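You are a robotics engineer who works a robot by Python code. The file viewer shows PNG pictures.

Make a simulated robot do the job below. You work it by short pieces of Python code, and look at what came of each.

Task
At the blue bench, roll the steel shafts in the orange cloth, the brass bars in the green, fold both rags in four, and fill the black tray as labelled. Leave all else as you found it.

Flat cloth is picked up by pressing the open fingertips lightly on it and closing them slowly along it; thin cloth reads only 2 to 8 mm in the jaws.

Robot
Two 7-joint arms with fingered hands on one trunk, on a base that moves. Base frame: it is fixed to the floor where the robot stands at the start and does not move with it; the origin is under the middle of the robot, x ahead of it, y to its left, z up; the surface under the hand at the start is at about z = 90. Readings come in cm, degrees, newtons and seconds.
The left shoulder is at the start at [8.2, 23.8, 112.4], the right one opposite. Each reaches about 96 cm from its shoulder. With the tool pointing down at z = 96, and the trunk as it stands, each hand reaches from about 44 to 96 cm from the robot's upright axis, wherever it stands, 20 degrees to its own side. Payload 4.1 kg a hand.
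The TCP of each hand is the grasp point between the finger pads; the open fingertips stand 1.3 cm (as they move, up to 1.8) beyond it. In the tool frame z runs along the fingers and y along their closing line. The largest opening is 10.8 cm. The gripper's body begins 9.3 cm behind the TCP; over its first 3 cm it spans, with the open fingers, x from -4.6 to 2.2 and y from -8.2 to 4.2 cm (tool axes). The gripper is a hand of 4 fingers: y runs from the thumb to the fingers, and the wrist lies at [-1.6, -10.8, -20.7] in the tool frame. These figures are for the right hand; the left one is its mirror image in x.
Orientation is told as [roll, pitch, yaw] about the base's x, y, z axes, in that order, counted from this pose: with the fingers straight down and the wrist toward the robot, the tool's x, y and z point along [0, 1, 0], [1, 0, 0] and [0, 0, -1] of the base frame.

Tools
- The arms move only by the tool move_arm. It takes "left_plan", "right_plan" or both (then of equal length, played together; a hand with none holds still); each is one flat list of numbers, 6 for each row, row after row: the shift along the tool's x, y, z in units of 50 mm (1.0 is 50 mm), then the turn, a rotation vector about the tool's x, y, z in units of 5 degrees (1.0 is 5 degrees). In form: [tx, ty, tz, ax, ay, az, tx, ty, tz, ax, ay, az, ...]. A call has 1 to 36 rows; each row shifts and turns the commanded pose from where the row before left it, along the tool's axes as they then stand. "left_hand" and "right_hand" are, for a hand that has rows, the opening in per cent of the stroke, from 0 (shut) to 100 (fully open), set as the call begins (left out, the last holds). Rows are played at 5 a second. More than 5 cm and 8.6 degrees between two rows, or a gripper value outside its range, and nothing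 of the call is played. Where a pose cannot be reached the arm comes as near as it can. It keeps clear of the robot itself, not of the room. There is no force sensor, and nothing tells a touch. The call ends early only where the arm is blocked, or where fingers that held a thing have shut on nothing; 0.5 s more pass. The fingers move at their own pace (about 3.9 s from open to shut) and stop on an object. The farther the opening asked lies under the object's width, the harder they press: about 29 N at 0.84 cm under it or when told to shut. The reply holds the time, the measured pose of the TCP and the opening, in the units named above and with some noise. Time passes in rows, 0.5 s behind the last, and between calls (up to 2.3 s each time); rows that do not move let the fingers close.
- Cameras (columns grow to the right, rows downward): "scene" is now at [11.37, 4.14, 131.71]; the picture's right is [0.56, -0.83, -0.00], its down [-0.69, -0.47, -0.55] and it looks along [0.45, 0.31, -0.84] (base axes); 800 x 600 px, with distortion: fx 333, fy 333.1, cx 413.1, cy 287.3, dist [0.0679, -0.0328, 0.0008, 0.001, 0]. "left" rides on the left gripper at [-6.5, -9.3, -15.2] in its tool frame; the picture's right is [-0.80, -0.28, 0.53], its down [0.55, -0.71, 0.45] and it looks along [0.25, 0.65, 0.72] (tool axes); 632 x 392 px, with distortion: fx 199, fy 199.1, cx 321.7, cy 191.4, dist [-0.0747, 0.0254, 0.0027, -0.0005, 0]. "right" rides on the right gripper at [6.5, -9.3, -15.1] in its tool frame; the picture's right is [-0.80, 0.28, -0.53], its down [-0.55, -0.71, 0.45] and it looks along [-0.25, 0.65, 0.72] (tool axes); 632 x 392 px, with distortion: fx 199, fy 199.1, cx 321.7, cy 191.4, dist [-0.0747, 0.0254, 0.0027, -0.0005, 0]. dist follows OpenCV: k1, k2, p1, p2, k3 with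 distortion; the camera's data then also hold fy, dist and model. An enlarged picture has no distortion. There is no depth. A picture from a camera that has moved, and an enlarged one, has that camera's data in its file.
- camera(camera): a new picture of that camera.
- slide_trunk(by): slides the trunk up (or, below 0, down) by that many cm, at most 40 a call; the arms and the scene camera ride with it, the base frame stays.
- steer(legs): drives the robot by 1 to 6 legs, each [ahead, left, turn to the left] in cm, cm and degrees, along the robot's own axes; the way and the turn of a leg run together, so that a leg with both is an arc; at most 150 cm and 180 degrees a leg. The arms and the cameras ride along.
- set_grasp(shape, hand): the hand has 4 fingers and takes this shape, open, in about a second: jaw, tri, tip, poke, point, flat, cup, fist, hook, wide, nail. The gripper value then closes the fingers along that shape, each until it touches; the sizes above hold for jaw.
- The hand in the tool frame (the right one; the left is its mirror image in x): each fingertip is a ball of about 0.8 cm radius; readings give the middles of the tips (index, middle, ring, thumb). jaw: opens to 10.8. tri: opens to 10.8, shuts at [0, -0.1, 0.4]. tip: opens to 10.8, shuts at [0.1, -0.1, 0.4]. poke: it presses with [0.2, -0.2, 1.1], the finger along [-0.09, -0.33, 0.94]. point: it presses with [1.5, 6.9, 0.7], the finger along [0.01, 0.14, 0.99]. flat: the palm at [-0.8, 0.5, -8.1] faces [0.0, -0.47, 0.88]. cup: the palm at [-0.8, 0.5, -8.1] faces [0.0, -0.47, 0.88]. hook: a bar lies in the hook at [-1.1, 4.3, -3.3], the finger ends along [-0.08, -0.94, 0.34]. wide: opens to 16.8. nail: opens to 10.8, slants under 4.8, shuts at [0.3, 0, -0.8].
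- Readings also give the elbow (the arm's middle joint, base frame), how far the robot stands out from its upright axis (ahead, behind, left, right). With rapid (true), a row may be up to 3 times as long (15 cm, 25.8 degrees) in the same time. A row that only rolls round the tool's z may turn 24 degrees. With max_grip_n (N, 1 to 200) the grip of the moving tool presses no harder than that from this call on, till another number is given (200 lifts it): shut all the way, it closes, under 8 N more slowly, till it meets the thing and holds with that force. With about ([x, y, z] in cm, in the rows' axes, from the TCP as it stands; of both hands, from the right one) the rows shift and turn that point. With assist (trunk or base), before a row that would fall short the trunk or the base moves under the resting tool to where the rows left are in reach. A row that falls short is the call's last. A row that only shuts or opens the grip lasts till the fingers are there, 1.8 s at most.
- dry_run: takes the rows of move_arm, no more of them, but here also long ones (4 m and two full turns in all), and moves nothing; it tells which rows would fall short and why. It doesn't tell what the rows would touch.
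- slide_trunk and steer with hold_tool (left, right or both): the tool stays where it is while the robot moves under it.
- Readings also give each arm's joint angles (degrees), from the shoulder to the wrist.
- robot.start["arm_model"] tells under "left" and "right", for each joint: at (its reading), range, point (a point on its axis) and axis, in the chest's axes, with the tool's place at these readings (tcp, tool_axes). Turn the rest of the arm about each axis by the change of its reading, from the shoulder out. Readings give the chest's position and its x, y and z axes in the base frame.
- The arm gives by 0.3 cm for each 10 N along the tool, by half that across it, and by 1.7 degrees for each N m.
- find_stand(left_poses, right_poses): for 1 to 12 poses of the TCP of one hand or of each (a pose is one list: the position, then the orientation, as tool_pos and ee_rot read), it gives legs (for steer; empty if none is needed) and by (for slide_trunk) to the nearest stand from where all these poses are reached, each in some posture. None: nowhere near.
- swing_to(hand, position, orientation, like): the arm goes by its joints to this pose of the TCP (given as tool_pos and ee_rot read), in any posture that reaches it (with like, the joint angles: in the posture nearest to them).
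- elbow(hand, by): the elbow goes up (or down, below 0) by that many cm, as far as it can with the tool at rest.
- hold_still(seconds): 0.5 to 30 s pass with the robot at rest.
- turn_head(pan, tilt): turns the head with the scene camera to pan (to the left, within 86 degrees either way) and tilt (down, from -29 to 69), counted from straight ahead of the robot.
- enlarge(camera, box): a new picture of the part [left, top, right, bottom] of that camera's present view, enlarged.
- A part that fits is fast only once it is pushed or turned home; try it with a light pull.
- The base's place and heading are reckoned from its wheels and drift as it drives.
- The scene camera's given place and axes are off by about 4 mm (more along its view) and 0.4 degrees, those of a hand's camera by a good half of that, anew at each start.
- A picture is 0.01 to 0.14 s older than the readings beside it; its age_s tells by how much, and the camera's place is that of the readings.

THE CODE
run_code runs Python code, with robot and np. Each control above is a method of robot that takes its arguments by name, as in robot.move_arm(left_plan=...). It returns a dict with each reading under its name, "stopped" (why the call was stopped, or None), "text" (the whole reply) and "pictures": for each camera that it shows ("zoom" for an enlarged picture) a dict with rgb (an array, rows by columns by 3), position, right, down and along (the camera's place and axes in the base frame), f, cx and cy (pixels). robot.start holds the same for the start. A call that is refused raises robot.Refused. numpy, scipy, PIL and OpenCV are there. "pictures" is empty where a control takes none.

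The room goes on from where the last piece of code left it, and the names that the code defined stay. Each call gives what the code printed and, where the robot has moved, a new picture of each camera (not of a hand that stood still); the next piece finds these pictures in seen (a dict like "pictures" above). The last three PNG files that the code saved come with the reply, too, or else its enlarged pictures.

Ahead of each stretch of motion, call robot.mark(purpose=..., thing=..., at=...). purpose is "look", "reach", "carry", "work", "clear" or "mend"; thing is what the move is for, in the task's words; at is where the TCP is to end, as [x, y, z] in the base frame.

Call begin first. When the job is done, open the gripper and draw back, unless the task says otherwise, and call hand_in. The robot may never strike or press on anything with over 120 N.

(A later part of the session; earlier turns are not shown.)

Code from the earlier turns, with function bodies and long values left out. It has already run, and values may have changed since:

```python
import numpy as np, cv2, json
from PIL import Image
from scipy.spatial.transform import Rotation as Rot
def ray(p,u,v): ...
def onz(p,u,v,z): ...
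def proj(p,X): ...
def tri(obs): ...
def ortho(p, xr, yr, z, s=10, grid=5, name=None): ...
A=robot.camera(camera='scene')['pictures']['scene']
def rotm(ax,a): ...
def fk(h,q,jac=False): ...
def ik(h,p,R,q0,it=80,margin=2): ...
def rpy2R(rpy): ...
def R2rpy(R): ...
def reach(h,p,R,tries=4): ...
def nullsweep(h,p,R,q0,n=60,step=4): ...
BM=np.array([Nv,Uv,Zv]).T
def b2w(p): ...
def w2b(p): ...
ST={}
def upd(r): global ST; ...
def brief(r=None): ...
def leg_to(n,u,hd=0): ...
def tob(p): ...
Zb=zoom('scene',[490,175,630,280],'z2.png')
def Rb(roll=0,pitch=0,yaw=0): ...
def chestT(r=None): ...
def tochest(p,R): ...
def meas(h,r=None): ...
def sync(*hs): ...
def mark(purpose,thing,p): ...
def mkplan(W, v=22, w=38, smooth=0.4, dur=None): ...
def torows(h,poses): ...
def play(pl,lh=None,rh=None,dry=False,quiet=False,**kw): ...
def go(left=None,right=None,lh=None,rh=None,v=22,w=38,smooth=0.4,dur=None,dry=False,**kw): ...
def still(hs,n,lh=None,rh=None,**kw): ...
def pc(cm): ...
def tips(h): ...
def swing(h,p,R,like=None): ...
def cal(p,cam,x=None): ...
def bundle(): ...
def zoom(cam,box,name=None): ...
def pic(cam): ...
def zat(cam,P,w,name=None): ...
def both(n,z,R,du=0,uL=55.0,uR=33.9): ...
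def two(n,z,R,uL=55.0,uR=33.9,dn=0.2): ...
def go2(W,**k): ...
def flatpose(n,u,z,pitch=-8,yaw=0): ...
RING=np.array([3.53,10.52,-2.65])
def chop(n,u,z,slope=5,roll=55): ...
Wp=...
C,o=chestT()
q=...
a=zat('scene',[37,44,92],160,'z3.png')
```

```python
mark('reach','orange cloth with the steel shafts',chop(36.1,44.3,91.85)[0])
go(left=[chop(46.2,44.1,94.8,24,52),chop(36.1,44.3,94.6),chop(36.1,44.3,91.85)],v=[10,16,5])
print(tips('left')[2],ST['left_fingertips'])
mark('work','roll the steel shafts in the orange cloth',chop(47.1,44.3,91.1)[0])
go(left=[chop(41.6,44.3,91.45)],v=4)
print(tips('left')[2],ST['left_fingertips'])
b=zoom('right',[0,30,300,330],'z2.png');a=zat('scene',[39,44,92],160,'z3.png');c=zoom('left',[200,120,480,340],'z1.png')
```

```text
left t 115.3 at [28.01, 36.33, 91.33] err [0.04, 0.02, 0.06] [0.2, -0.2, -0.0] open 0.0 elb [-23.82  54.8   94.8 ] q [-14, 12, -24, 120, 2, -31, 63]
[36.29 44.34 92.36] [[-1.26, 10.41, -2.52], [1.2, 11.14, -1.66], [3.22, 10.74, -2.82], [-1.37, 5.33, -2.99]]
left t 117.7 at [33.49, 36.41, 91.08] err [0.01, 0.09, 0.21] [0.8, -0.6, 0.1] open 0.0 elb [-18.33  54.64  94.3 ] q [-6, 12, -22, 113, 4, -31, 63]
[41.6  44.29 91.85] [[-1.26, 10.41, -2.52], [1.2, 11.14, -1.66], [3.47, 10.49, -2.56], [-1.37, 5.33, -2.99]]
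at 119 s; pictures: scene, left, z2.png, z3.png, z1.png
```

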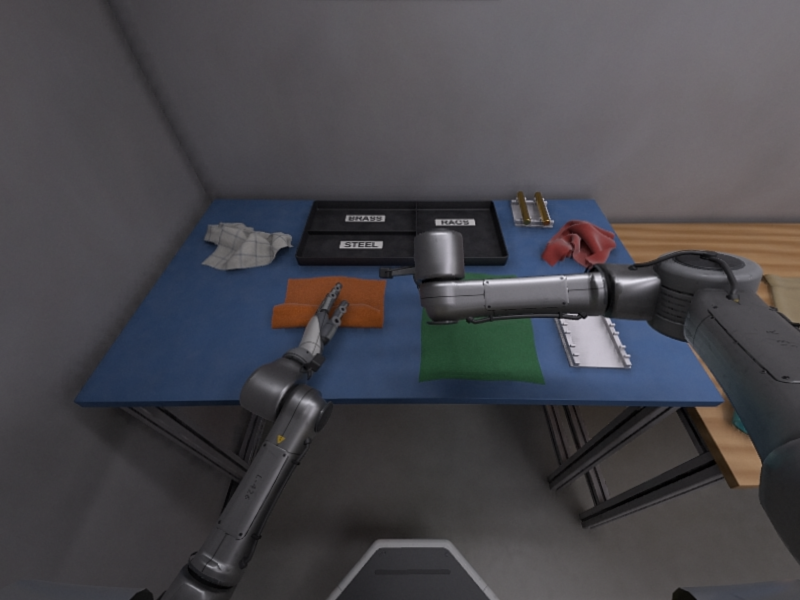

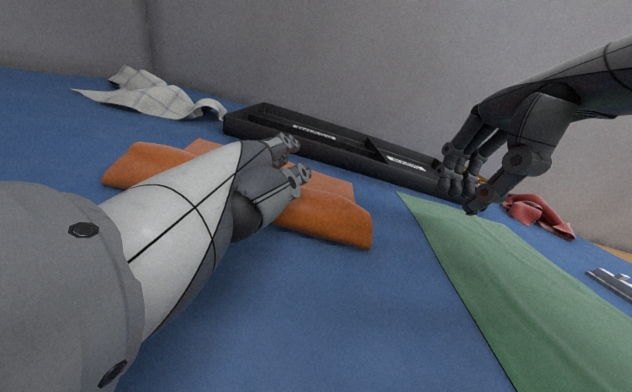

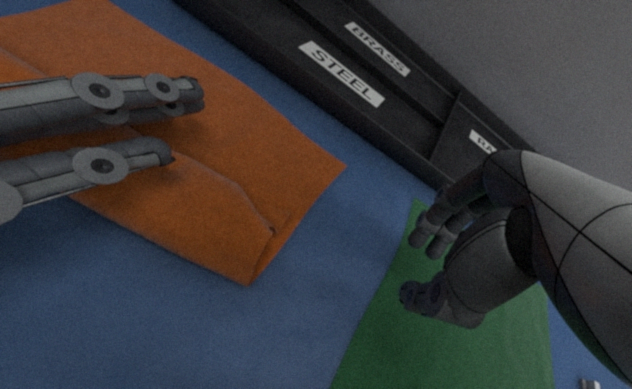

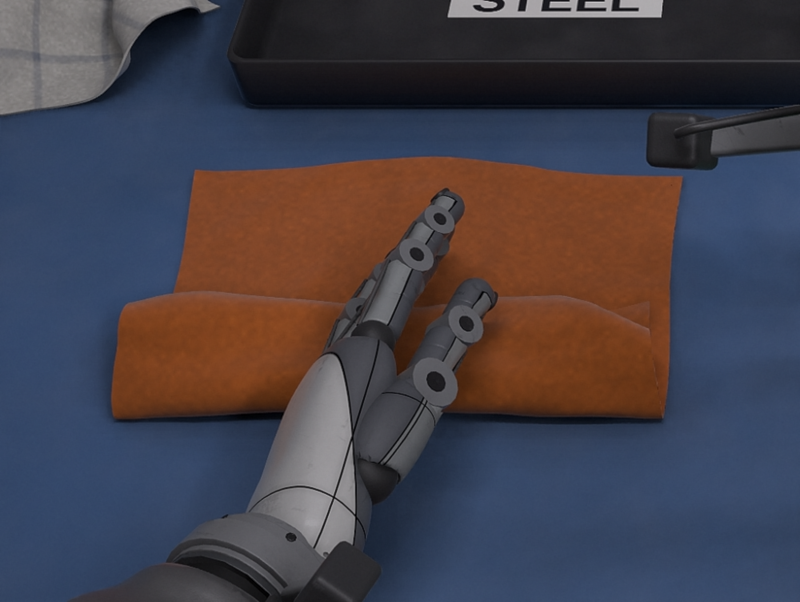

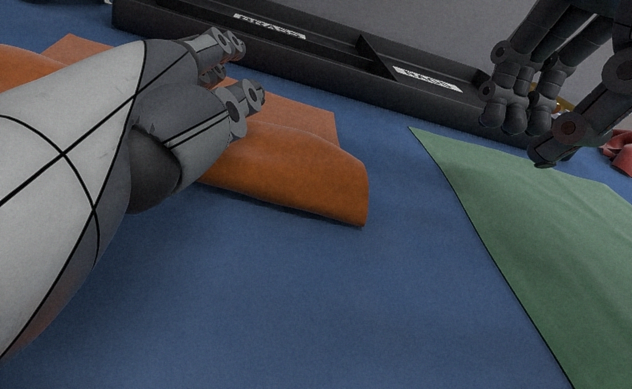

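```python
go(left=[chop(47.3,44.3,91.05)],v=4)
print(tips('left')[2],ST['left_fingertips'])
b=zoom('right',[0,30,300,330],'z2.png');a=zat('scene',[41,44,92],160,'z3.png');c=zoom('left',[200,120,480,340],'z1.png')
```

```text
left t 121.3 at [39.26, 36.33, 90.45] err [0.09, 0.01, -0.02] [0.3, 0.2, 0.1] open 0.0 elb [-12.69  54.54  94.4 ] q [2, 12, -21, 104, 8, -31, 63]
[47.39 44.32 90.97] [[-1.26, 10.41, -2.52], [1.2, 11.14, -1.66], [3.59, 10.52, -2.6], [-1.37, 5.33, -2.99]]
at 121 s; pictures: scene, left, z2.png, z3.png, z1.png
```

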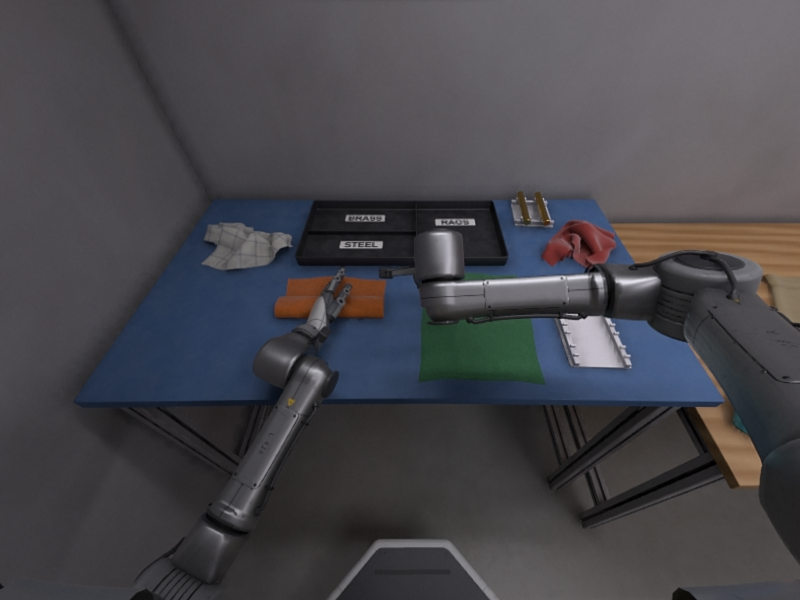

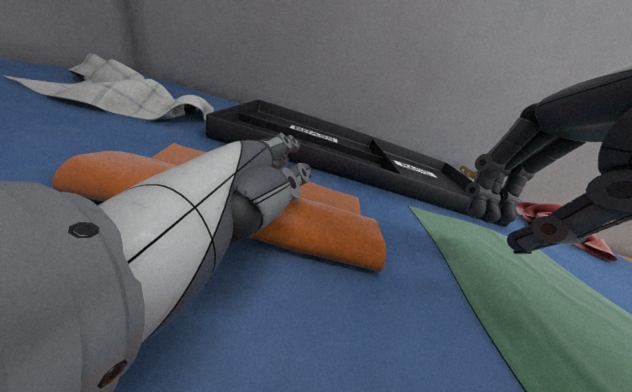

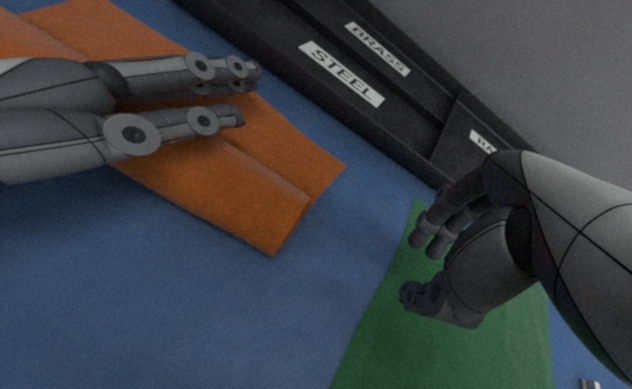

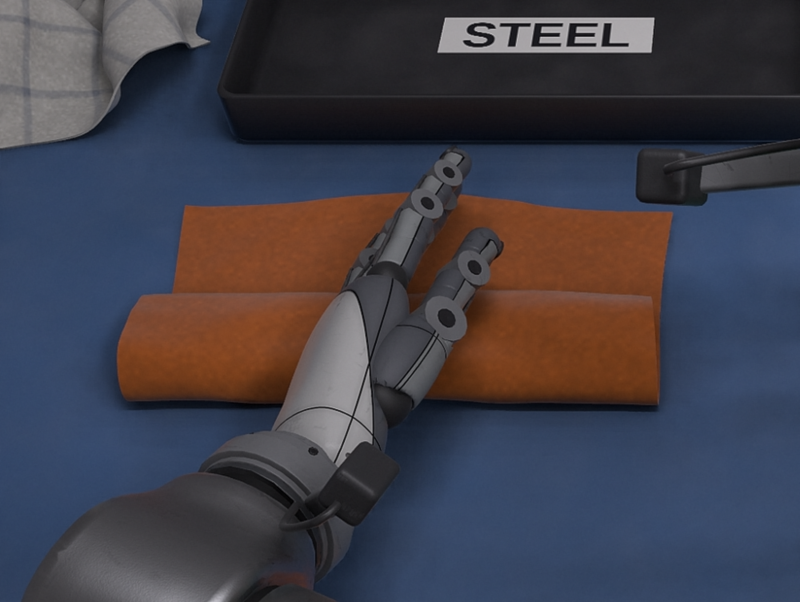

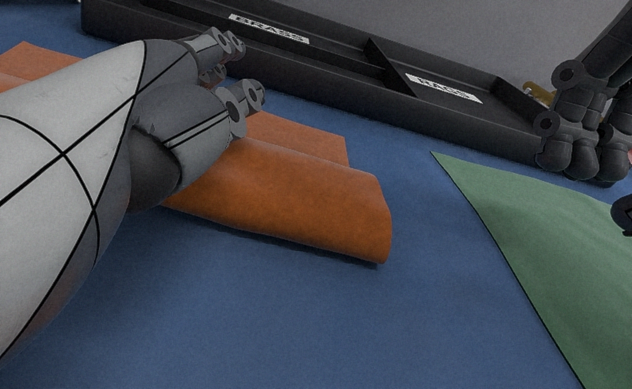

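```python
for uv in[(250,293),(600,293),(250,404),(600,404)]: print(uv,onz(a,*uv,91))
mark('work','roll the steel shafts in the orange cloth',chop(50.6,44.3,91.0)[0])
go(left=[chop(47.0,44.3,94.5),chop(41.3,44.3,94.5),chop(41.3,44.3,92.0)],v=[10,14,5])
print(tips('left')[2])
go(left=[chop(50.6,44.3,90.95)],v=4.5)
print(tips('left'),ST['left_fingertips'])
b=zoom('right',[30,20,330,320],'z2.png');a=zat('scene',[45,44,92],160,'z3.png');c=zoom('left',[200,120,480,340],'z1.png')
```

```text
(250, 293) [42.4  51.42 91.  ]
(600, 293) [42.52 34.43 91.  ]
(250, 404) [35.73 49.89 91.  ]
(600, 404) [35.85 33.83 91.  ]
left t 123.6 at [33.21, 36.32, 91.55] err [0.03, 0.0, 0.13] [0.3, -0.3, 0.1] open 0.0 elb [-18.54  54.92  94.3 ] q [-6, 12, -23, 114, 4, -32, 64]
[41.52 44.08 92.46]
left t 126.7 at [42.52, 36.47, 90.58] err [0.04, 0.16, 0.21] [0.8, -0.3, 0.1] open 0.0 elb [-9.56 54.5  94.9 ] q [7, 12, -20, 99, 9, -30, 63]
[[50.91 41.52 95.09]
 [51.77 42.63 92.77]
 [50.71 44.69 91.29]
 [46.14 39.85 94.41]] [[-1.26, 10.41, -2.52], [1.2, 11.14, -1.66], [3.68, 10.68, -2.77], [-1.37, 5.33, -2.99]]
at 128 s; pictures: scene, left, z2.png, z3.png, z1.png
```

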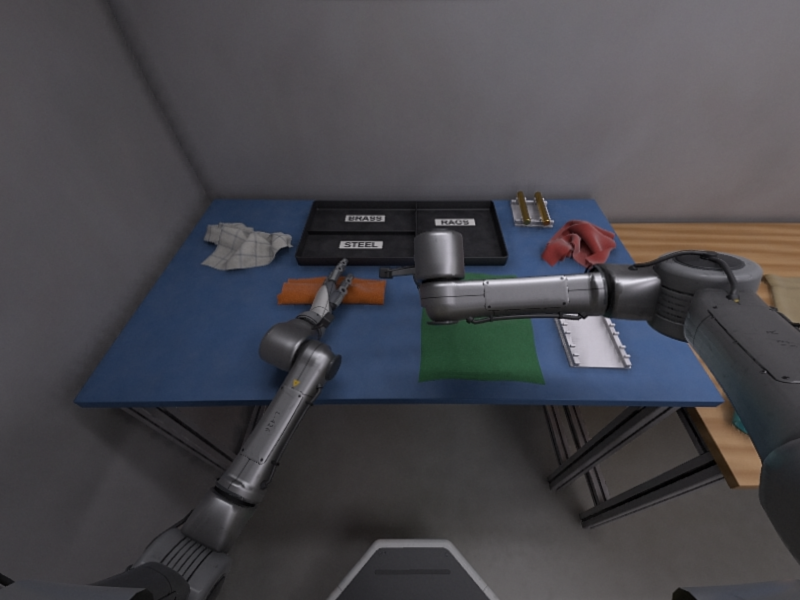

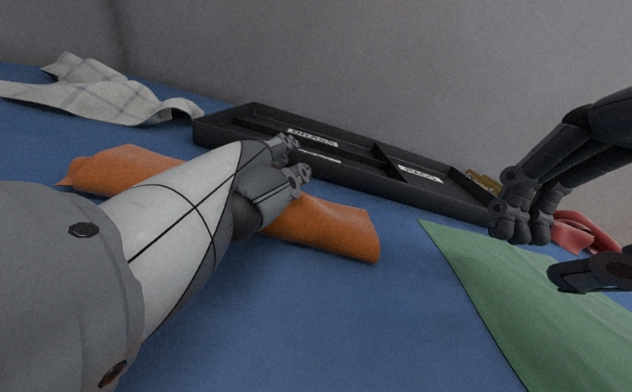

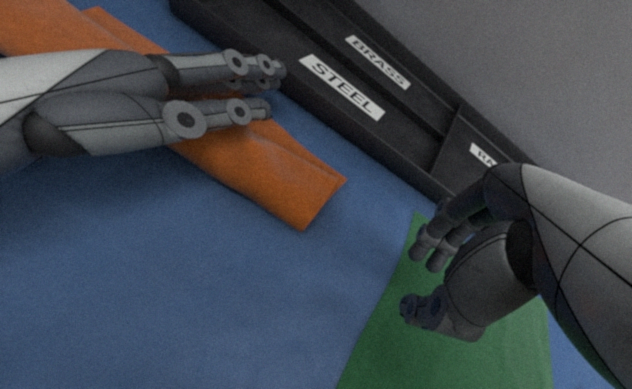

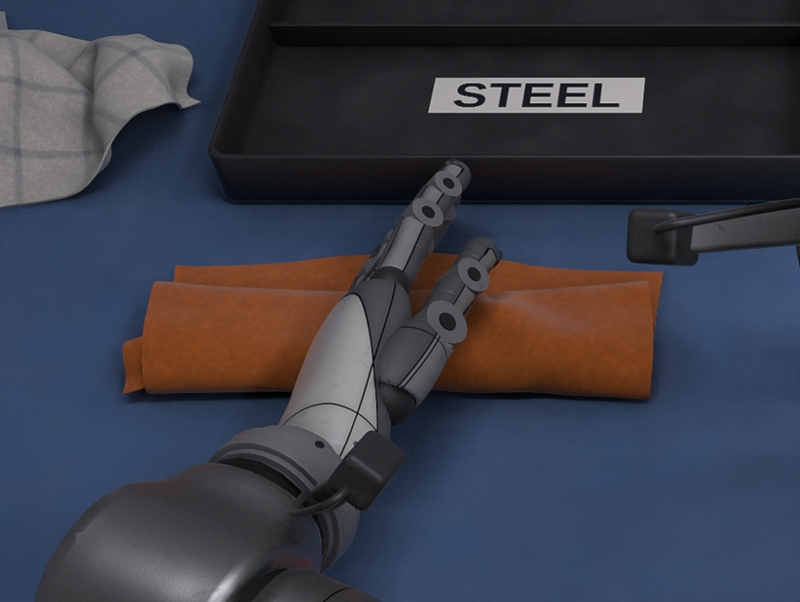

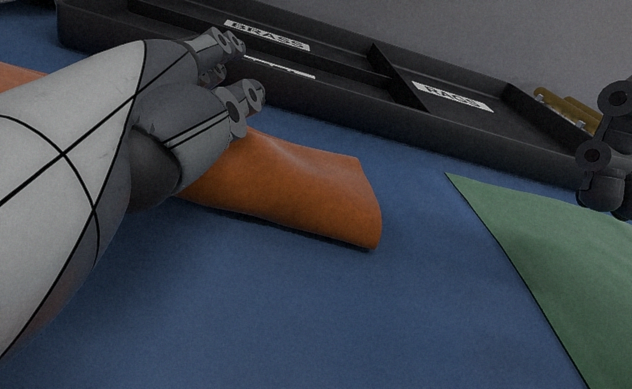

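```python
mark('work','roll the steel shafts in the orange cloth',chop(50.8,44.3,91.55)[0])
go(left=[chop(50.2,44.3,94.8),chop(45.5,44.3,94.8),chop(45.5,44.3,92.1)],v=[10,14,5])
print(tips('left')[2])
go(left=[chop(50.8,44.3,91.55)],v=4.5)
print(tips('left')[2])
mark('clear','orange roll',[33,55,101])
go(left=[chop(50.4,44.3,96),([33,55,101],Rb(0,-5,0))],v=[8,18])
b=zoom('right',[30,20,330,320],'z2.png');a=zat('scene',[46,44,92],160,'z3.png');c=zat('left',[46,44,92],280,'z1.png')
```

```text
left t 130.0 at [37.42, 36.33, 91.53] err [0.04, 0.02, 0.01] [0.2, -0.0, -0.0] open 0.0 elb [-14.34  54.96  94.4 ] q [0, 12, -22, 108, 6, -32, 64]
[45.61 44.26 92.36]
left t 132.2 at [42.69, 36.32, 91.08] err [0.01, 0.01, 0.11] [0.6, -0.4, 0.0] open 0.0 elb [-9.33 54.53 95.  ] q [7, 12, -20, 100, 9, -30, 64]
[50.8  44.24 91.73]
left t 135.5 at [33.03, 55.04, 100.94] err [0.03, 0.04, -0.06] [-0.2, 0.0, -0.0] open 0.0 elb [ -4.98  76.33 108.89] q [16, 51, -26, 130, 24, -81, 50]
at 136 s; pictures: scene, left, z2.png, z3.png, z1.png
```

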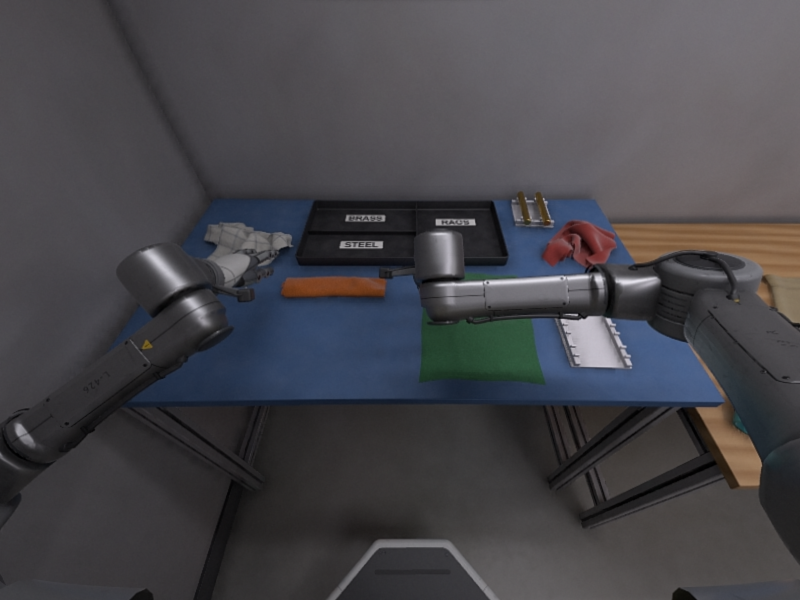

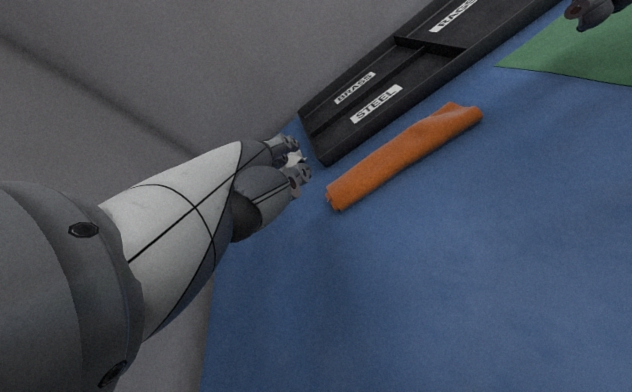

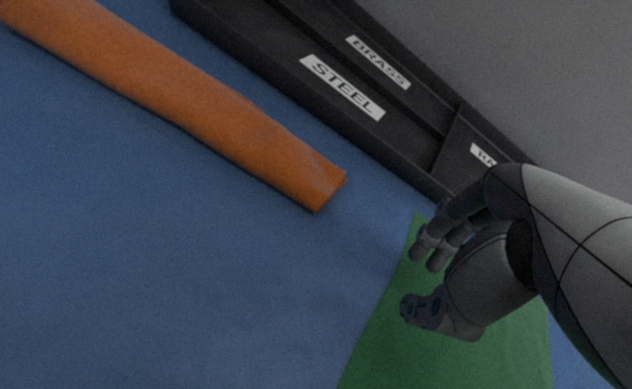

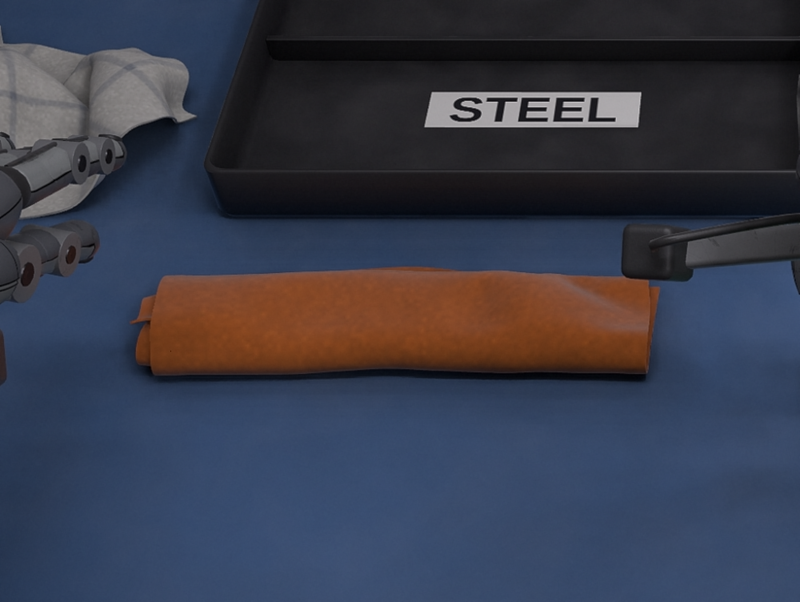

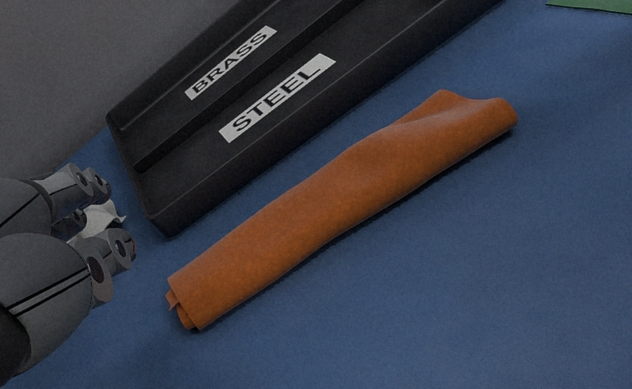

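```python
def Ry(a): return Rot.from_euler('y',a,degrees=True).as_matrix()
def Rx(a): return Rot.from_euler('x',a,degrees=True).as_matrix()
def Rz(a): return Rot.from_euler('z',a,degrees=True).as_matrix()
for tau in(0,12):
    Rg=Rz(-3.6)@Ry(-tau)@Rb(0,0,90);Rp=Rz(-90)@Ry(-tau)@Rb(0,0,90)
    P=[([76,-8.45,92.9],Rg),([75.7,-13.9,92.9],Rg),([76,-8.45,97],Rg),([31.5,10.3,91.5],Rp),([27.5,10.3,91.5],Rp),([27.5,10.3,96],Rp)]
    r=robot.find_stand(right_poses=[list(map(float,np.r_[b2w(p),R2rpy(BM@R)])) for p,R in P]);print(tau,r['text'])
    for cz in(120,126,132):
        for nr in(-12,-8,-4,0):
            out=[]
            for p,R in P:
                q,e=ik('right',np.array(p)-[nr,2,cz],R,[60,35,-80,60,29,-83,40] if p[0]>50 else [62,35,-80,110,29,-83,93],it=150)
                out.append('%4d'%q[3] if e<0.2 else '   x')
            print('  ',cz,nr,''.join(out))
p=pic('scene')
print('leg foot',onz(p,553,487,0),onz(p,585,522,0),'wall foot',onz(p,235,480,0))
print('wall corner',[tri([(cal(tob(A),'scene'),*uv1),(p,*uv2)]) for uv1,uv2 in[((531,221),(213,199))]])
```

```text
0 legs: [[45.0, 0.0, 0.0]]
by: 10.0
   120 -12    x   x   x 130 135 138
   120 -8    x   x   x 135 140   x
   120 -4   26  30  32 140   x   x
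   120 0   58  59  60   x   x   x
   126 -12    x   x   x 125 130 134
   126 -8    x   x   x 130 134 139
   126 -4    x   x  20 134 138   x
   126 0   53  54  57 138 141   x
   132 -12    x   x   x 118 122 128
   132 -8    x   x   x 122 126 133
   132 -4    x   x   x 126 131 137
   132 0   44  45  51 131 134 139
12 legs: [[22.5, -22.5, 0.0], [0.0, 0.0, 30.0]]
by: -10.0
   120 -12    x   x   x 126 131 133
   120 -8   31  35  36 131 135 137
   120 -4   60  61  62 135 137 140
   120 0   76  76  77 137 140 142
   126 -12    x   x   x 121 126 130
   126 -8    x  20  27 126 130 134
   126 -4   55  56  59 130 133 136
   126 0   72  73  75 133 135 139
   132 -12    x   x   x 113 119 124
   132 -8    x   x   x 119 123 129
   132 -4   46  46  52 123 127 131
   132 0   66  66  70 127 129 134
leg foot [ 21.95 -30.93   0.  ] [ 10.97 -39.53   0.  ] wall foot [23.53 95.3   0.  ]
wall corner [(array([97.09, 98.13, 82.14]), [0.5, 0.5])]
at 136 s; pictures: scene
```

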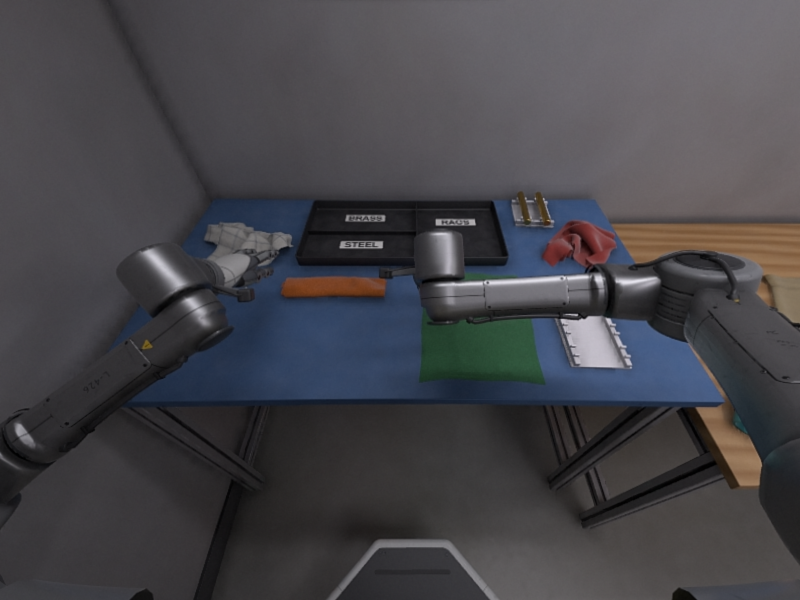

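```python
tau=12
Rg=Rz(-3.6)@Ry(-tau)@Rb(0,0,90);Rp=Ry(8)@Rz(-90)@Ry(-tau)@Rb(0,0,90)
P=[([76,-8.45,92.9],Rg),([75.7,-13.9,92.9],Rg),([76,-8.45,97],Rg),([32,10.3,91.5],Rp),([27.7,10.3,91.5],Rp),([27.7,10.3,96],Rp)]
r=robot.find_stand(right_poses=[list(map(float,np.r_[b2w(p),R2rpy(BM@R)])) for p,R in P]);print(r['text'])
for nr,ur,hd in[(-5,4,0),(-8,4,10),(-10,2,15),(-12,2,20),(-14,0,25),(-10,8,15),(-12,8,25)]:
    out=[]
    for p,R in P:
        Rr=Rz(hd).T
        q,e=ik('right',Rr@(np.array(p)-[nr,ur,132]),Rr@R,[60,35,-80,60,29,-83,40] if p[0]>50 else [62,35,-80,110,29,-83,93],it=150)
        J=fk('right',q)[2]
        out.append(('%4d'%q[3] if e<0.2 else '   x')+('' if p[0]>50 else ' w(%.0f,%.0f)'%tuple(J[5][:2])))
    print(nr,ur,hd,''.join(out))
```

```text
legs: [[37.5, -7.5, 0.0]]
by: 10.0
-5 4 0   38  38  46 123 w(29,9) 128 w(25,9) 133 w(25,9)
-8 4 10   45  43  52 127 w(33,3) 131 w(29,4) 136 w(29,4)
-10 2 15   42  41  50 126 w(36,2) 130 w(32,3) 135 w(32,3)
-12 2 20   39  38  48 127 w(38,-2) 132 w(34,-1) 137 w(34,-1)
-14 0 25   38  36  46 126 w(40,-4) 131 w(36,-3) 136 w(36,-3)
-10 8 15   38  33  47 133 w(34,-4) 138 w(30,-3)   x w(31,-2)
-12 8 25   44  36  52 138 w(35,-11)   x w(31,-9)   x w(34,-7)
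at 136 s; pictures: scene
```

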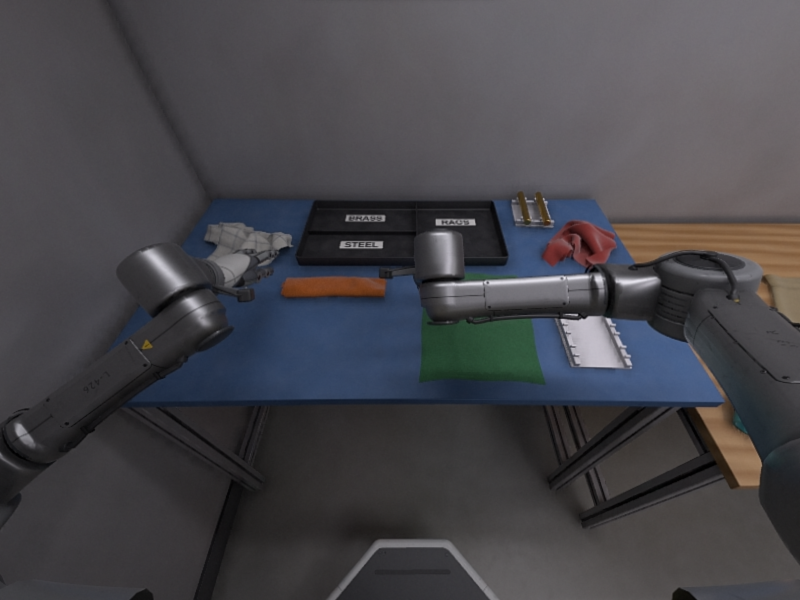

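```python
mark('reach','brass bars (stand)',[50,19.5,97])
upd(robot.steer(legs=[leg_to(-9.5,2,18)]))
upd(robot.turn_head(pan=-18,tilt=48));brief();sync()
P2=pic('scene')
ortho(P2,(10,90),(-40,60),90,s=9,name='o.png');
a=zat('scene',[76,-11,92.6],100,'z1.png');b=zat('right',[76,-11,92.6],110,'z2.png')
```

```text
t 139.1 stopped None | robot n,u,hd [-10.18   2.33] 18.2 out [69.0, 29.0, 60.0, 43.0] chest z 132.05
  left nuz [34.93, 48.98, 100.94] rpy [-0.1 -4.9 17.7] open 0.0 flat q [16.1, 51.0, -26.3, 130.0, 23.9, -81.2, 50.4] elb [ -7.68  57.78 109.  ]
  right nuz [50.55, 19.31, 97.07] rpy [-0.   0.2 17.7] open 2.69 jaw q [62.1, 34.9, -79.5, 110.3, 28.7, -83.2, 93.1] elb [ 41.79 -19.78 119.5 ]
at 139 s; pictures: scene, right, left, o.png, z1.png, z2.png
```

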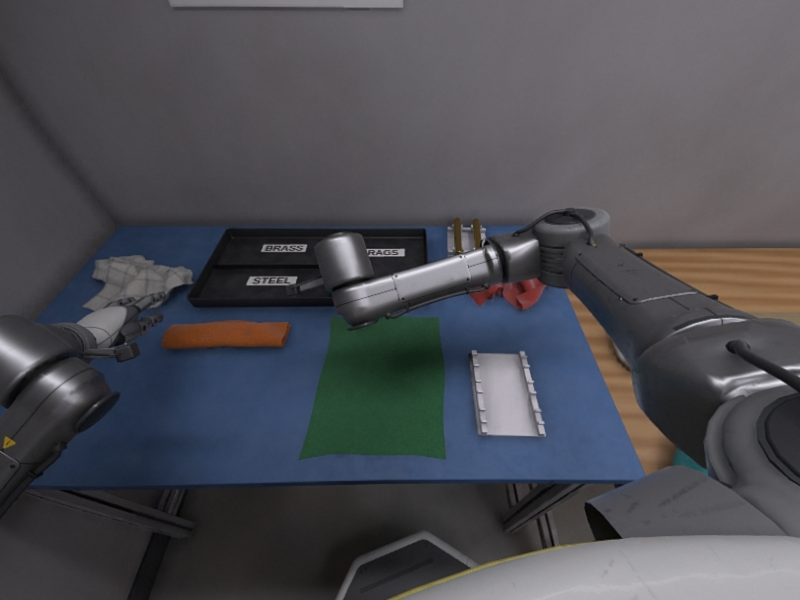

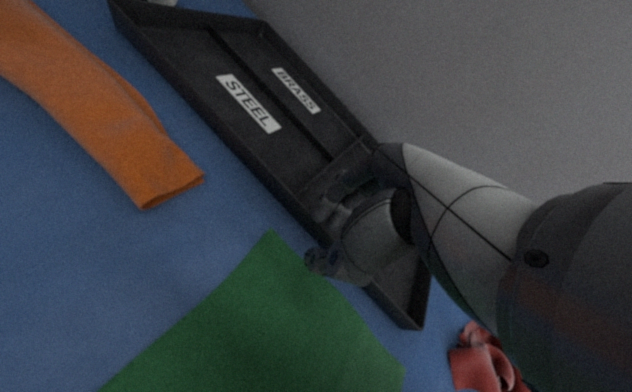

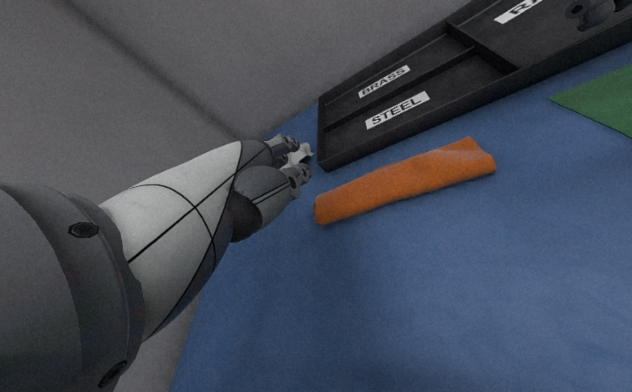

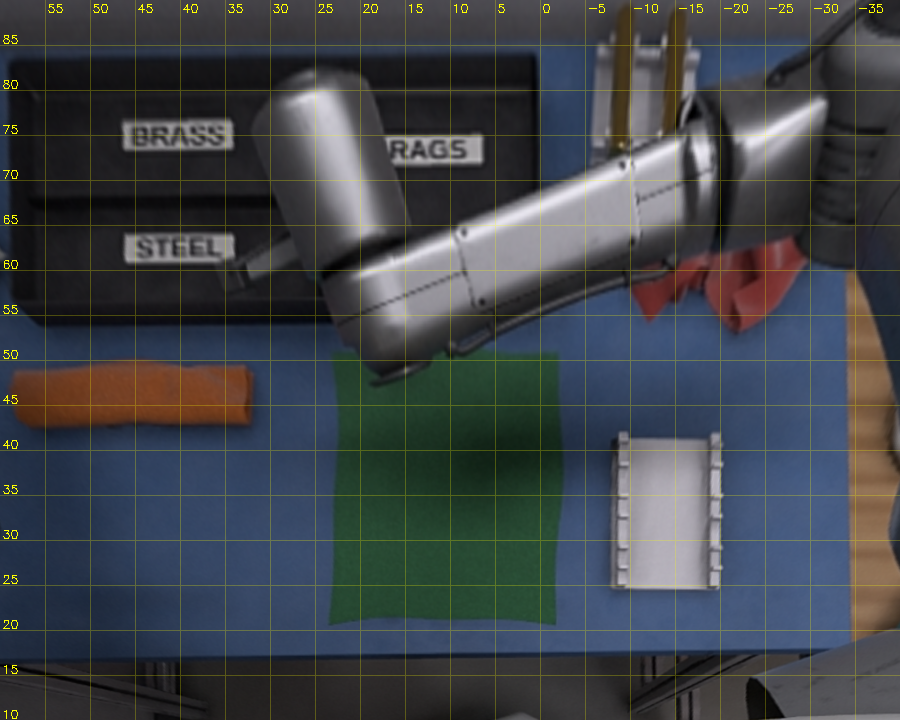

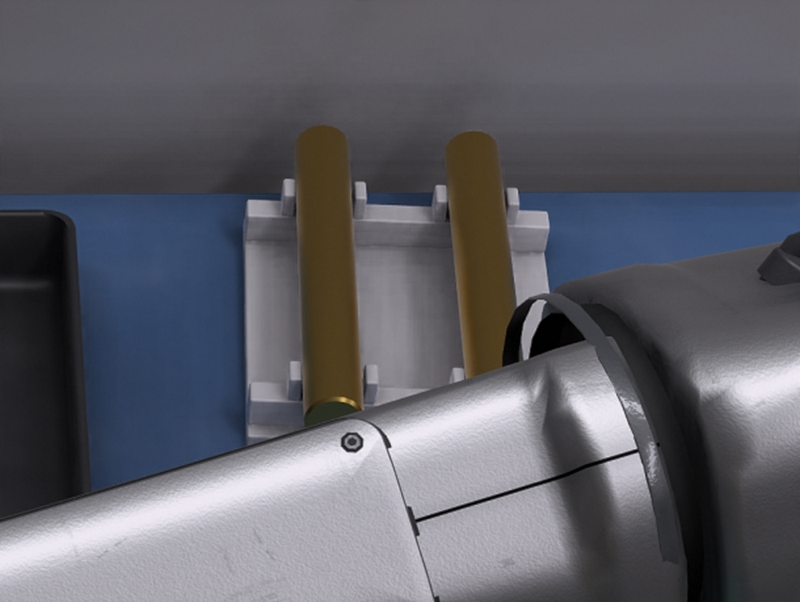

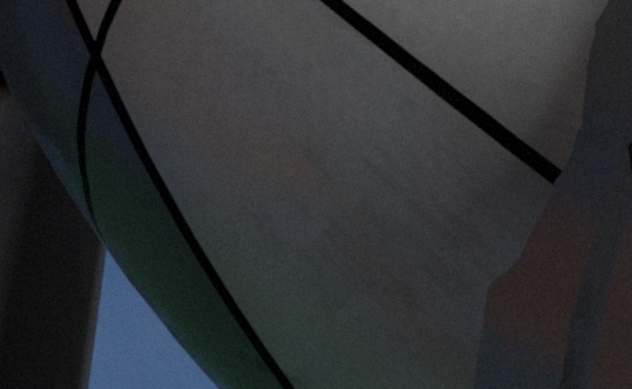

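```python
Zb_=cal(Zb,'scene')
for z in(92.4,92.8):
    print(z,onz(a,333,416,z),onz(a,321,141,z),onz(a,471,146,z),'| old',onz(Zb_,221,270,z),onz(Zb_,180,107,z),onz(Zb_,331,275,z),onz(Zb_,280,111,z))
Rg=Rz(-3.6)@Ry(-12)@Rb(0,0,90)
gA=np.array([76.6,-8.3,92.95])
Wp=[([60,10,101],Rz(0)@Ry(-5)@Rb(0,0,45)),(gA+[-1,0,7],Rg),(gA+[0,0,4.5],Rg)]
go(right=Wp+[(gA,Rg)],dry=True)
mark('reach','brass bar',gA+[0,0,4.5])
go(right=Wp,rh=pc(3.4),v=[20,20,10])
a=zat('scene',[76,-11,92.6],100,'z1.png');b=zat('right',[76,-10,92.6],220,'z2.png')
```

```text
92.4 [70.1  -8.22 92.4 ] [85.17 -9.11 92.4 ] [ 84.89 -14.64  92.4 ] | old [70.2  -8.83 92.4 ] [85.12 -9.8  92.4 ] [ 69.84 -14.34  92.4 ] [ 84.77 -15.33  92.4 ]
92.8 [69.66 -8.14 92.8 ] [84.63 -9.02 92.8 ] [ 84.35 -14.52  92.8 ] | old [69.67 -8.61 92.8 ] [84.49 -9.57 92.8 ] [ 69.31 -14.09  92.8 ] [ 84.14 -15.07  92.8 ]
13 rows: every row is in reach
right fingertips at the last pose, as now bent (base frame): [[74.5, 16.9, 92.4], [76.2, 17.3, 92.7], [77.8, 17.7, 93.4], [76.3, 13.0, 92.6]]
right t 142.3 at [76.71, -8.47, 97.38] err [0.11, -0.17, -0.07] [0.1, 0.1, -0.2] open 3.33 elb [ 41.86 -30.18 128.2 ] q [67, 54, -72, 59, 118, -49, -69]
at 142 s; pictures: scene, right, z1.png, z2.png
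```

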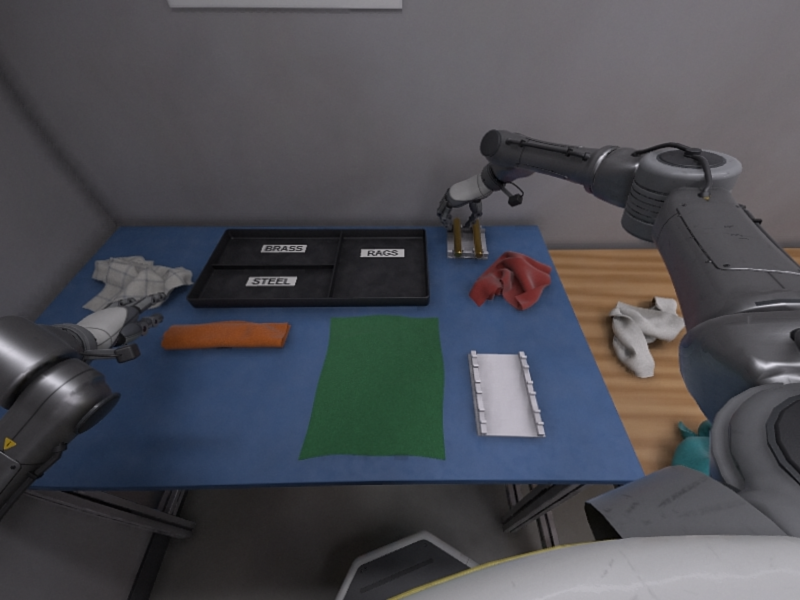

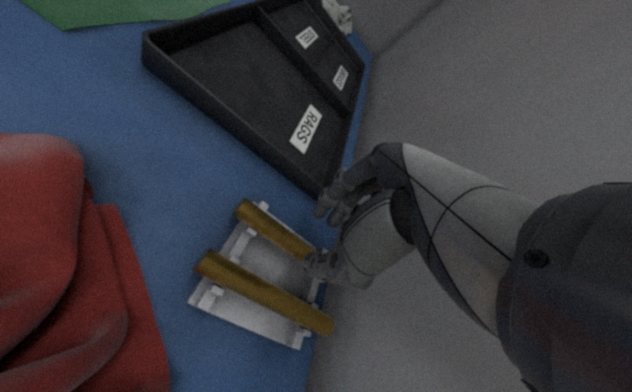

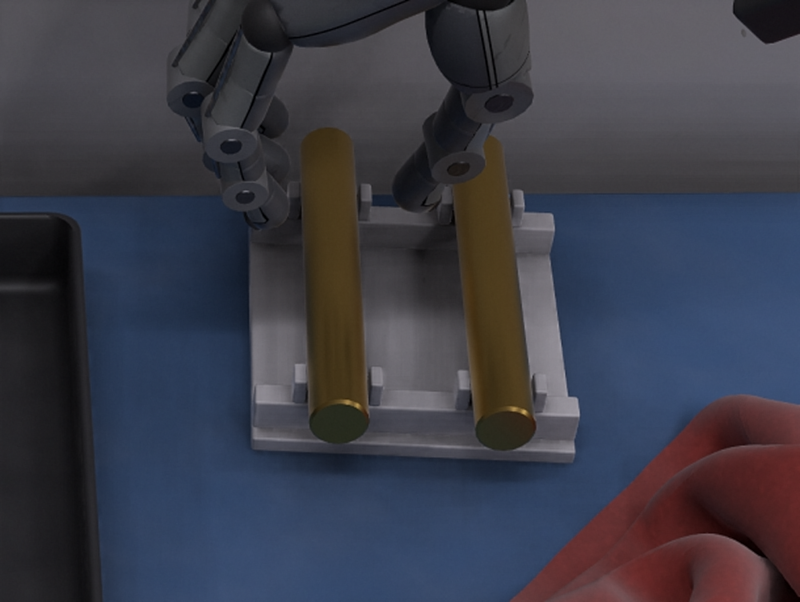

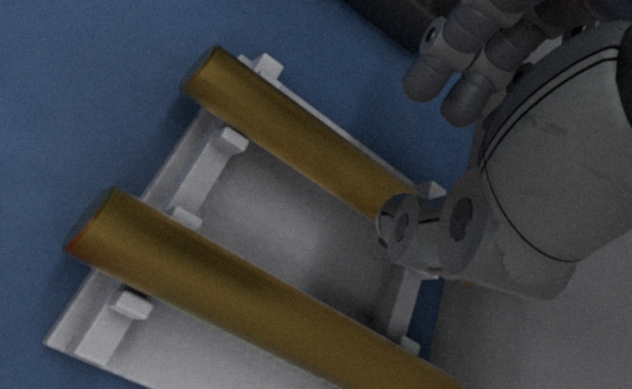

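```python
An,e1=tri([(a,339,422),(b,200,68)]);Bn,e2=tri([(a,504,429),(b,88,219)]);print(An,e1,Bn,e2)
zc=(An[2]+Bn[2])/2
Af=onz(a,326,143,zc);print(Af,np.linalg.norm(Af-An))
d=(Af-An)/np.linalg.norm(Af-An);yaw=np.degrees(np.arctan2(d[1],d[0]));print(yaw)
Ac=An+d*7.45;Bc=Bn+d*7.45;print(Ac,Bc)
sync('right')
Rg=Rz(yaw)@Ry(-12)@Rb(0,0,90)
HOLD=np.array([0.0,0.12,0.3])   # bar centre in the tool frame
gB=np.r_[Bc[:2],zc]-Rg@HOLD;gA=np.r_[Ac[:2],zc]-Rg@HOLD;print(gA,gB)
assert abs(zc-92.7)<0.5
mark('reach','brass bar',gB)
go(right=[(gB+[0,0,3.5],Rg),(gB,Rg)],v=[14,7])
still(['right'],1,rh=0,max_grip_n=27)
mark('carry','brass bar',[32,10.3,91.4])
go(right=[(gB+[0,0,4],Rg)],v=8)
print(tips('right'))
a=zat('scene',gB+[0,0,3],100,'z1.png');b=zat('right',gB+[0,0,4],220,'z2.png')
```

```text
[69.99 -8.3  92.28] [0.06, 0.06] [ 69.64 -13.86  92.26] [0.15, 0.15]
[85.34 -9.13 92.27] 15.369515925842194
-3.1029244840497086
[77.43 -8.7  92.27] [ 77.08 -14.26  92.25]
[77.36 -8.82 92.56] [ 77.01 -14.38  92.56]
right t 144.4 at [77.06, -14.37, 92.56] err [0.04, 0.01, -0.0] [0.1, 0.1, 0.3] open 3.3 elb [ 41.44 -29.84 125.  ] q [62, 52, -67, 46, 122, -54, -83]
right t 146.9 at [77.03, -14.28, 92.6] err [0.02, 0.09, 0.04] [0.0, 0.1, 0.4] open 1.33 elb [ 41.38 -30.03 125.  ] q [62, 52, -67, 47, 121, -54, -83]
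right t 149.1 at [77.02, -14.35, 96.61] err [0.01, 0.02, 0.05] [0.0, 0.2, 0.3] open 0.71 elb [ 41.22 -31.87 127.7 ] q [64, 56, -69, 53, 122, -54, -78]
[[ 76.11 -13.65  96.14]
 [ 78.1  -13.65  96.65]
 [ 79.75 -13.38  97.34]
 [ 76.8  -14.57  96.59]]
at 149 s; pictures: scene, right, z1.png, z2.png
```

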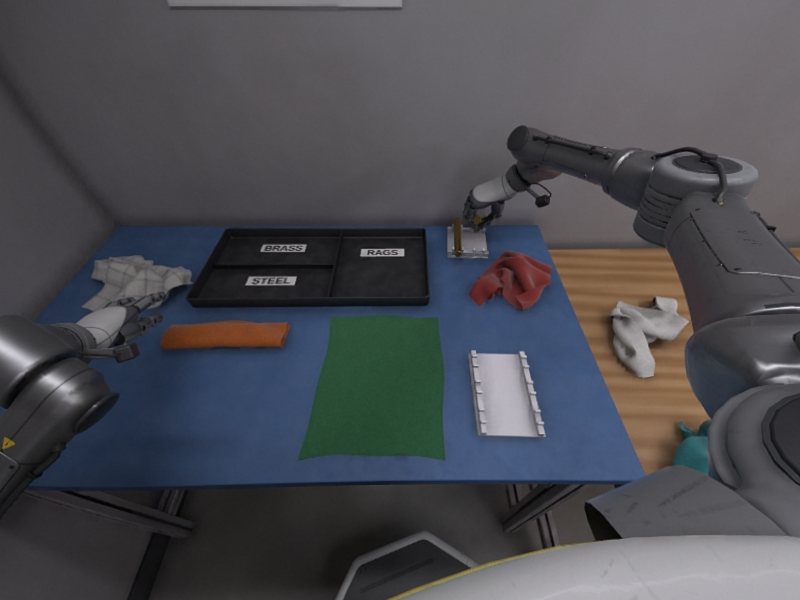

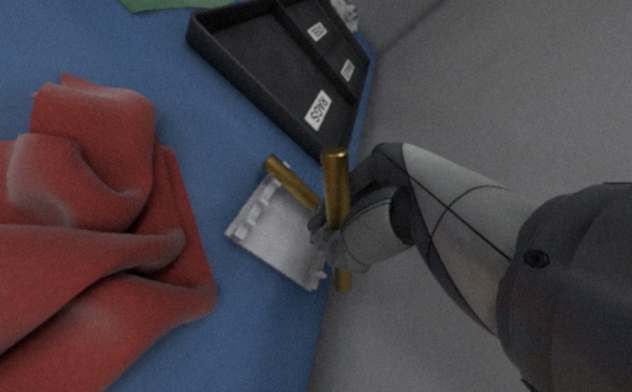

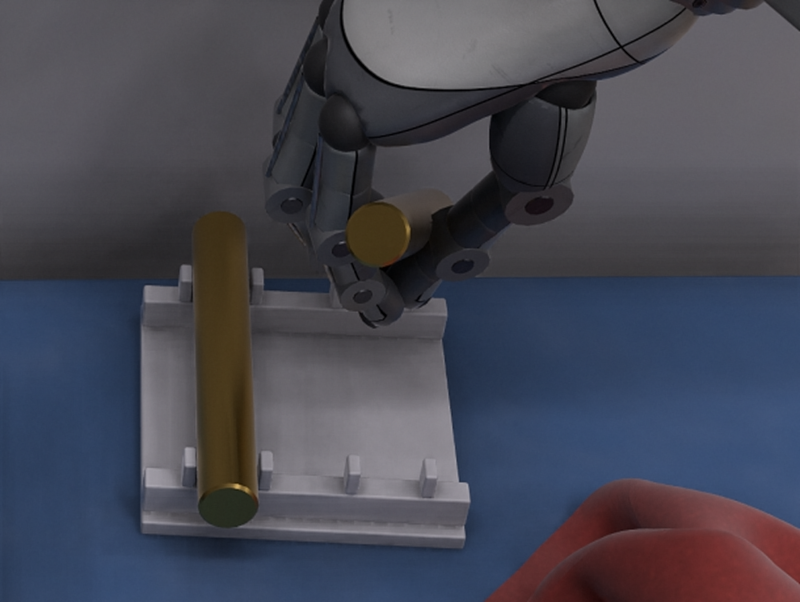

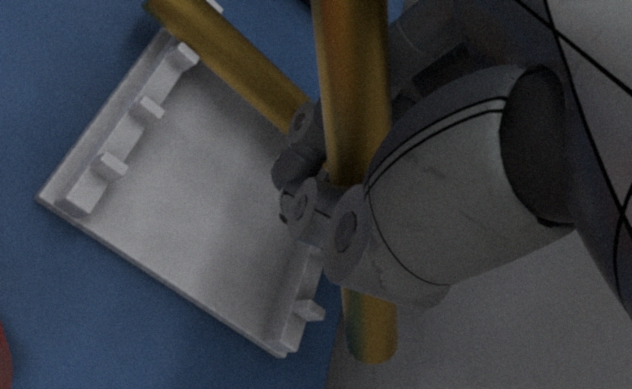

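```python
a=zat('scene',gB+[0,0,3],100);b=zoom('right',[240,120,420,310],'z2.png');Image.fromarray(a['rgb']).save('z1.png')
```

```text
at 149 s; pictures: z2.png, z1.png
```

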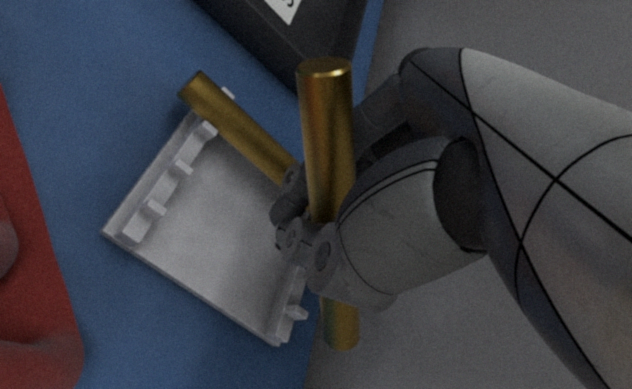

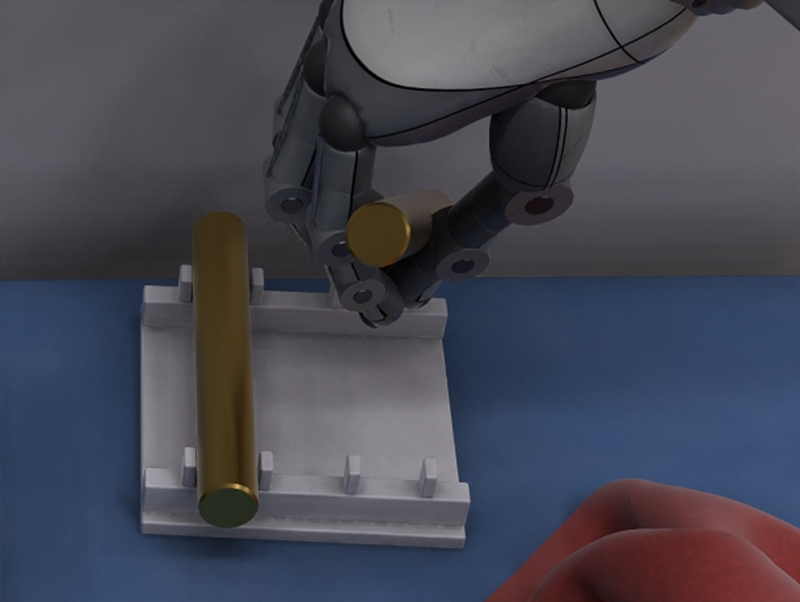

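```python
E1,e=tri([(a,379,234),(b,323,68)]);print(E1,e)
o_,r_=ray(b,341,338)
for t in np.arange(20,34,1.):
    X=o_+r_*t
    if abs(np.linalg.norm(X-E1)-15)<1.2: print(t,X,np.linalg.norm(X-E1),proj(a,X))
print('width near',(352-296)/b['f']*((E1-b['position'])@b['along']))
p,R=meas('right');print(p,R.T@(E1-p),ST['right_fingertips'])
```

```text
[ 71.78 -12.09 102.1 ] [0.0, 0.0]
23.0 [ 83.   -17.15  94.67] 14.374895066092458 [[450.85 212.19]]
24.0 [ 83.7  -16.88  94.01] 15.181410133317103 [[437.67 215.41]]
25.0 [ 84.4  -16.62  93.35] 16.0097726127137 [[424.75 218.57]]
width near 2.012268186955824
[ 77.02 -14.35  96.61] [ 4.11  2.   -6.47] [[1.02, 0.66, 0.27], [-1.03, 0.76, 0.17], [-2.77, 1.11, -0.17], [0.21, -0.23, -0.02]]
at 149 s; pictures: none, as the robot has not moved
```

```python
p,R=meas('right');E2=np.array([83.55,-16.95,94.15])
ct=R.T@((E1+E2)/2-p);dt=R.T@(E2-E1);dt/=np.linalg.norm(dt);print(ct,dt)
def barpose(centre,slope,spin=0,ct_=None,dt_=None):
    ct_=ct if ct_ is None else ct_;dt_=dt if dt_ is None else dt_
    dw=np.array([0,-np.cos(np.radians(slope)),-np.sin(np.radians(slope))])
    yt=np.array([0,1.,0]);yt-=dt_*(yt@dt_);yt/=np.linalg.norm(yt)
    yw=np.array([1.,0,0])
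    Rr=np.array([dw,yw,np.cross(dw,yw)]).T@np.array([dt_,yt,np.cross(dt_,yt)])
    Rr=Rot.from_rotvec(dw*np.radians(spin)).as_matrix()@Rr
    return np.array(centre)-Rr@ct_,Rr
for sp in(-20,-10,0,10):
    pp,RR=barpose([32,10.3,93.3],17,sp);print(sp,R2rpy(RR),pp,'tips',(np.array(ST['right_fingertips'])@RR.T+pp)[:,2],'wrist',pp+RR@[-1.6,-10.8,-20.7])
```

```text
[-0.95 -0.14 -1.35] [-0.67 -0.28  0.68]
-20 [-22.78  13.31  22.23] [31.64 10.54 91.7 ] tips [90.92 91.76 92.64 91.69] wrist [ 23.64  14.33 113.36]
-10 [-26.17   4.35  18.78] [31.93 10.55 91.66] tips [90.92 91.91 92.95 91.61] wrist [ 20.64  14.84 111.71]
0 [-29.01  -4.78  15.86] [32.21 10.54 91.68] tips [91.   92.09 93.25 91.57] wrist [ 17.99  15.48 109.59]
10 [-31.45 -14.03  13.33] [32.49 10.53 91.73] tips [91.15 92.3  93.55 91.59] wrist [ 15.76  16.26 107.06]
at 149 s; pictures: none, as the robot has not moved
```

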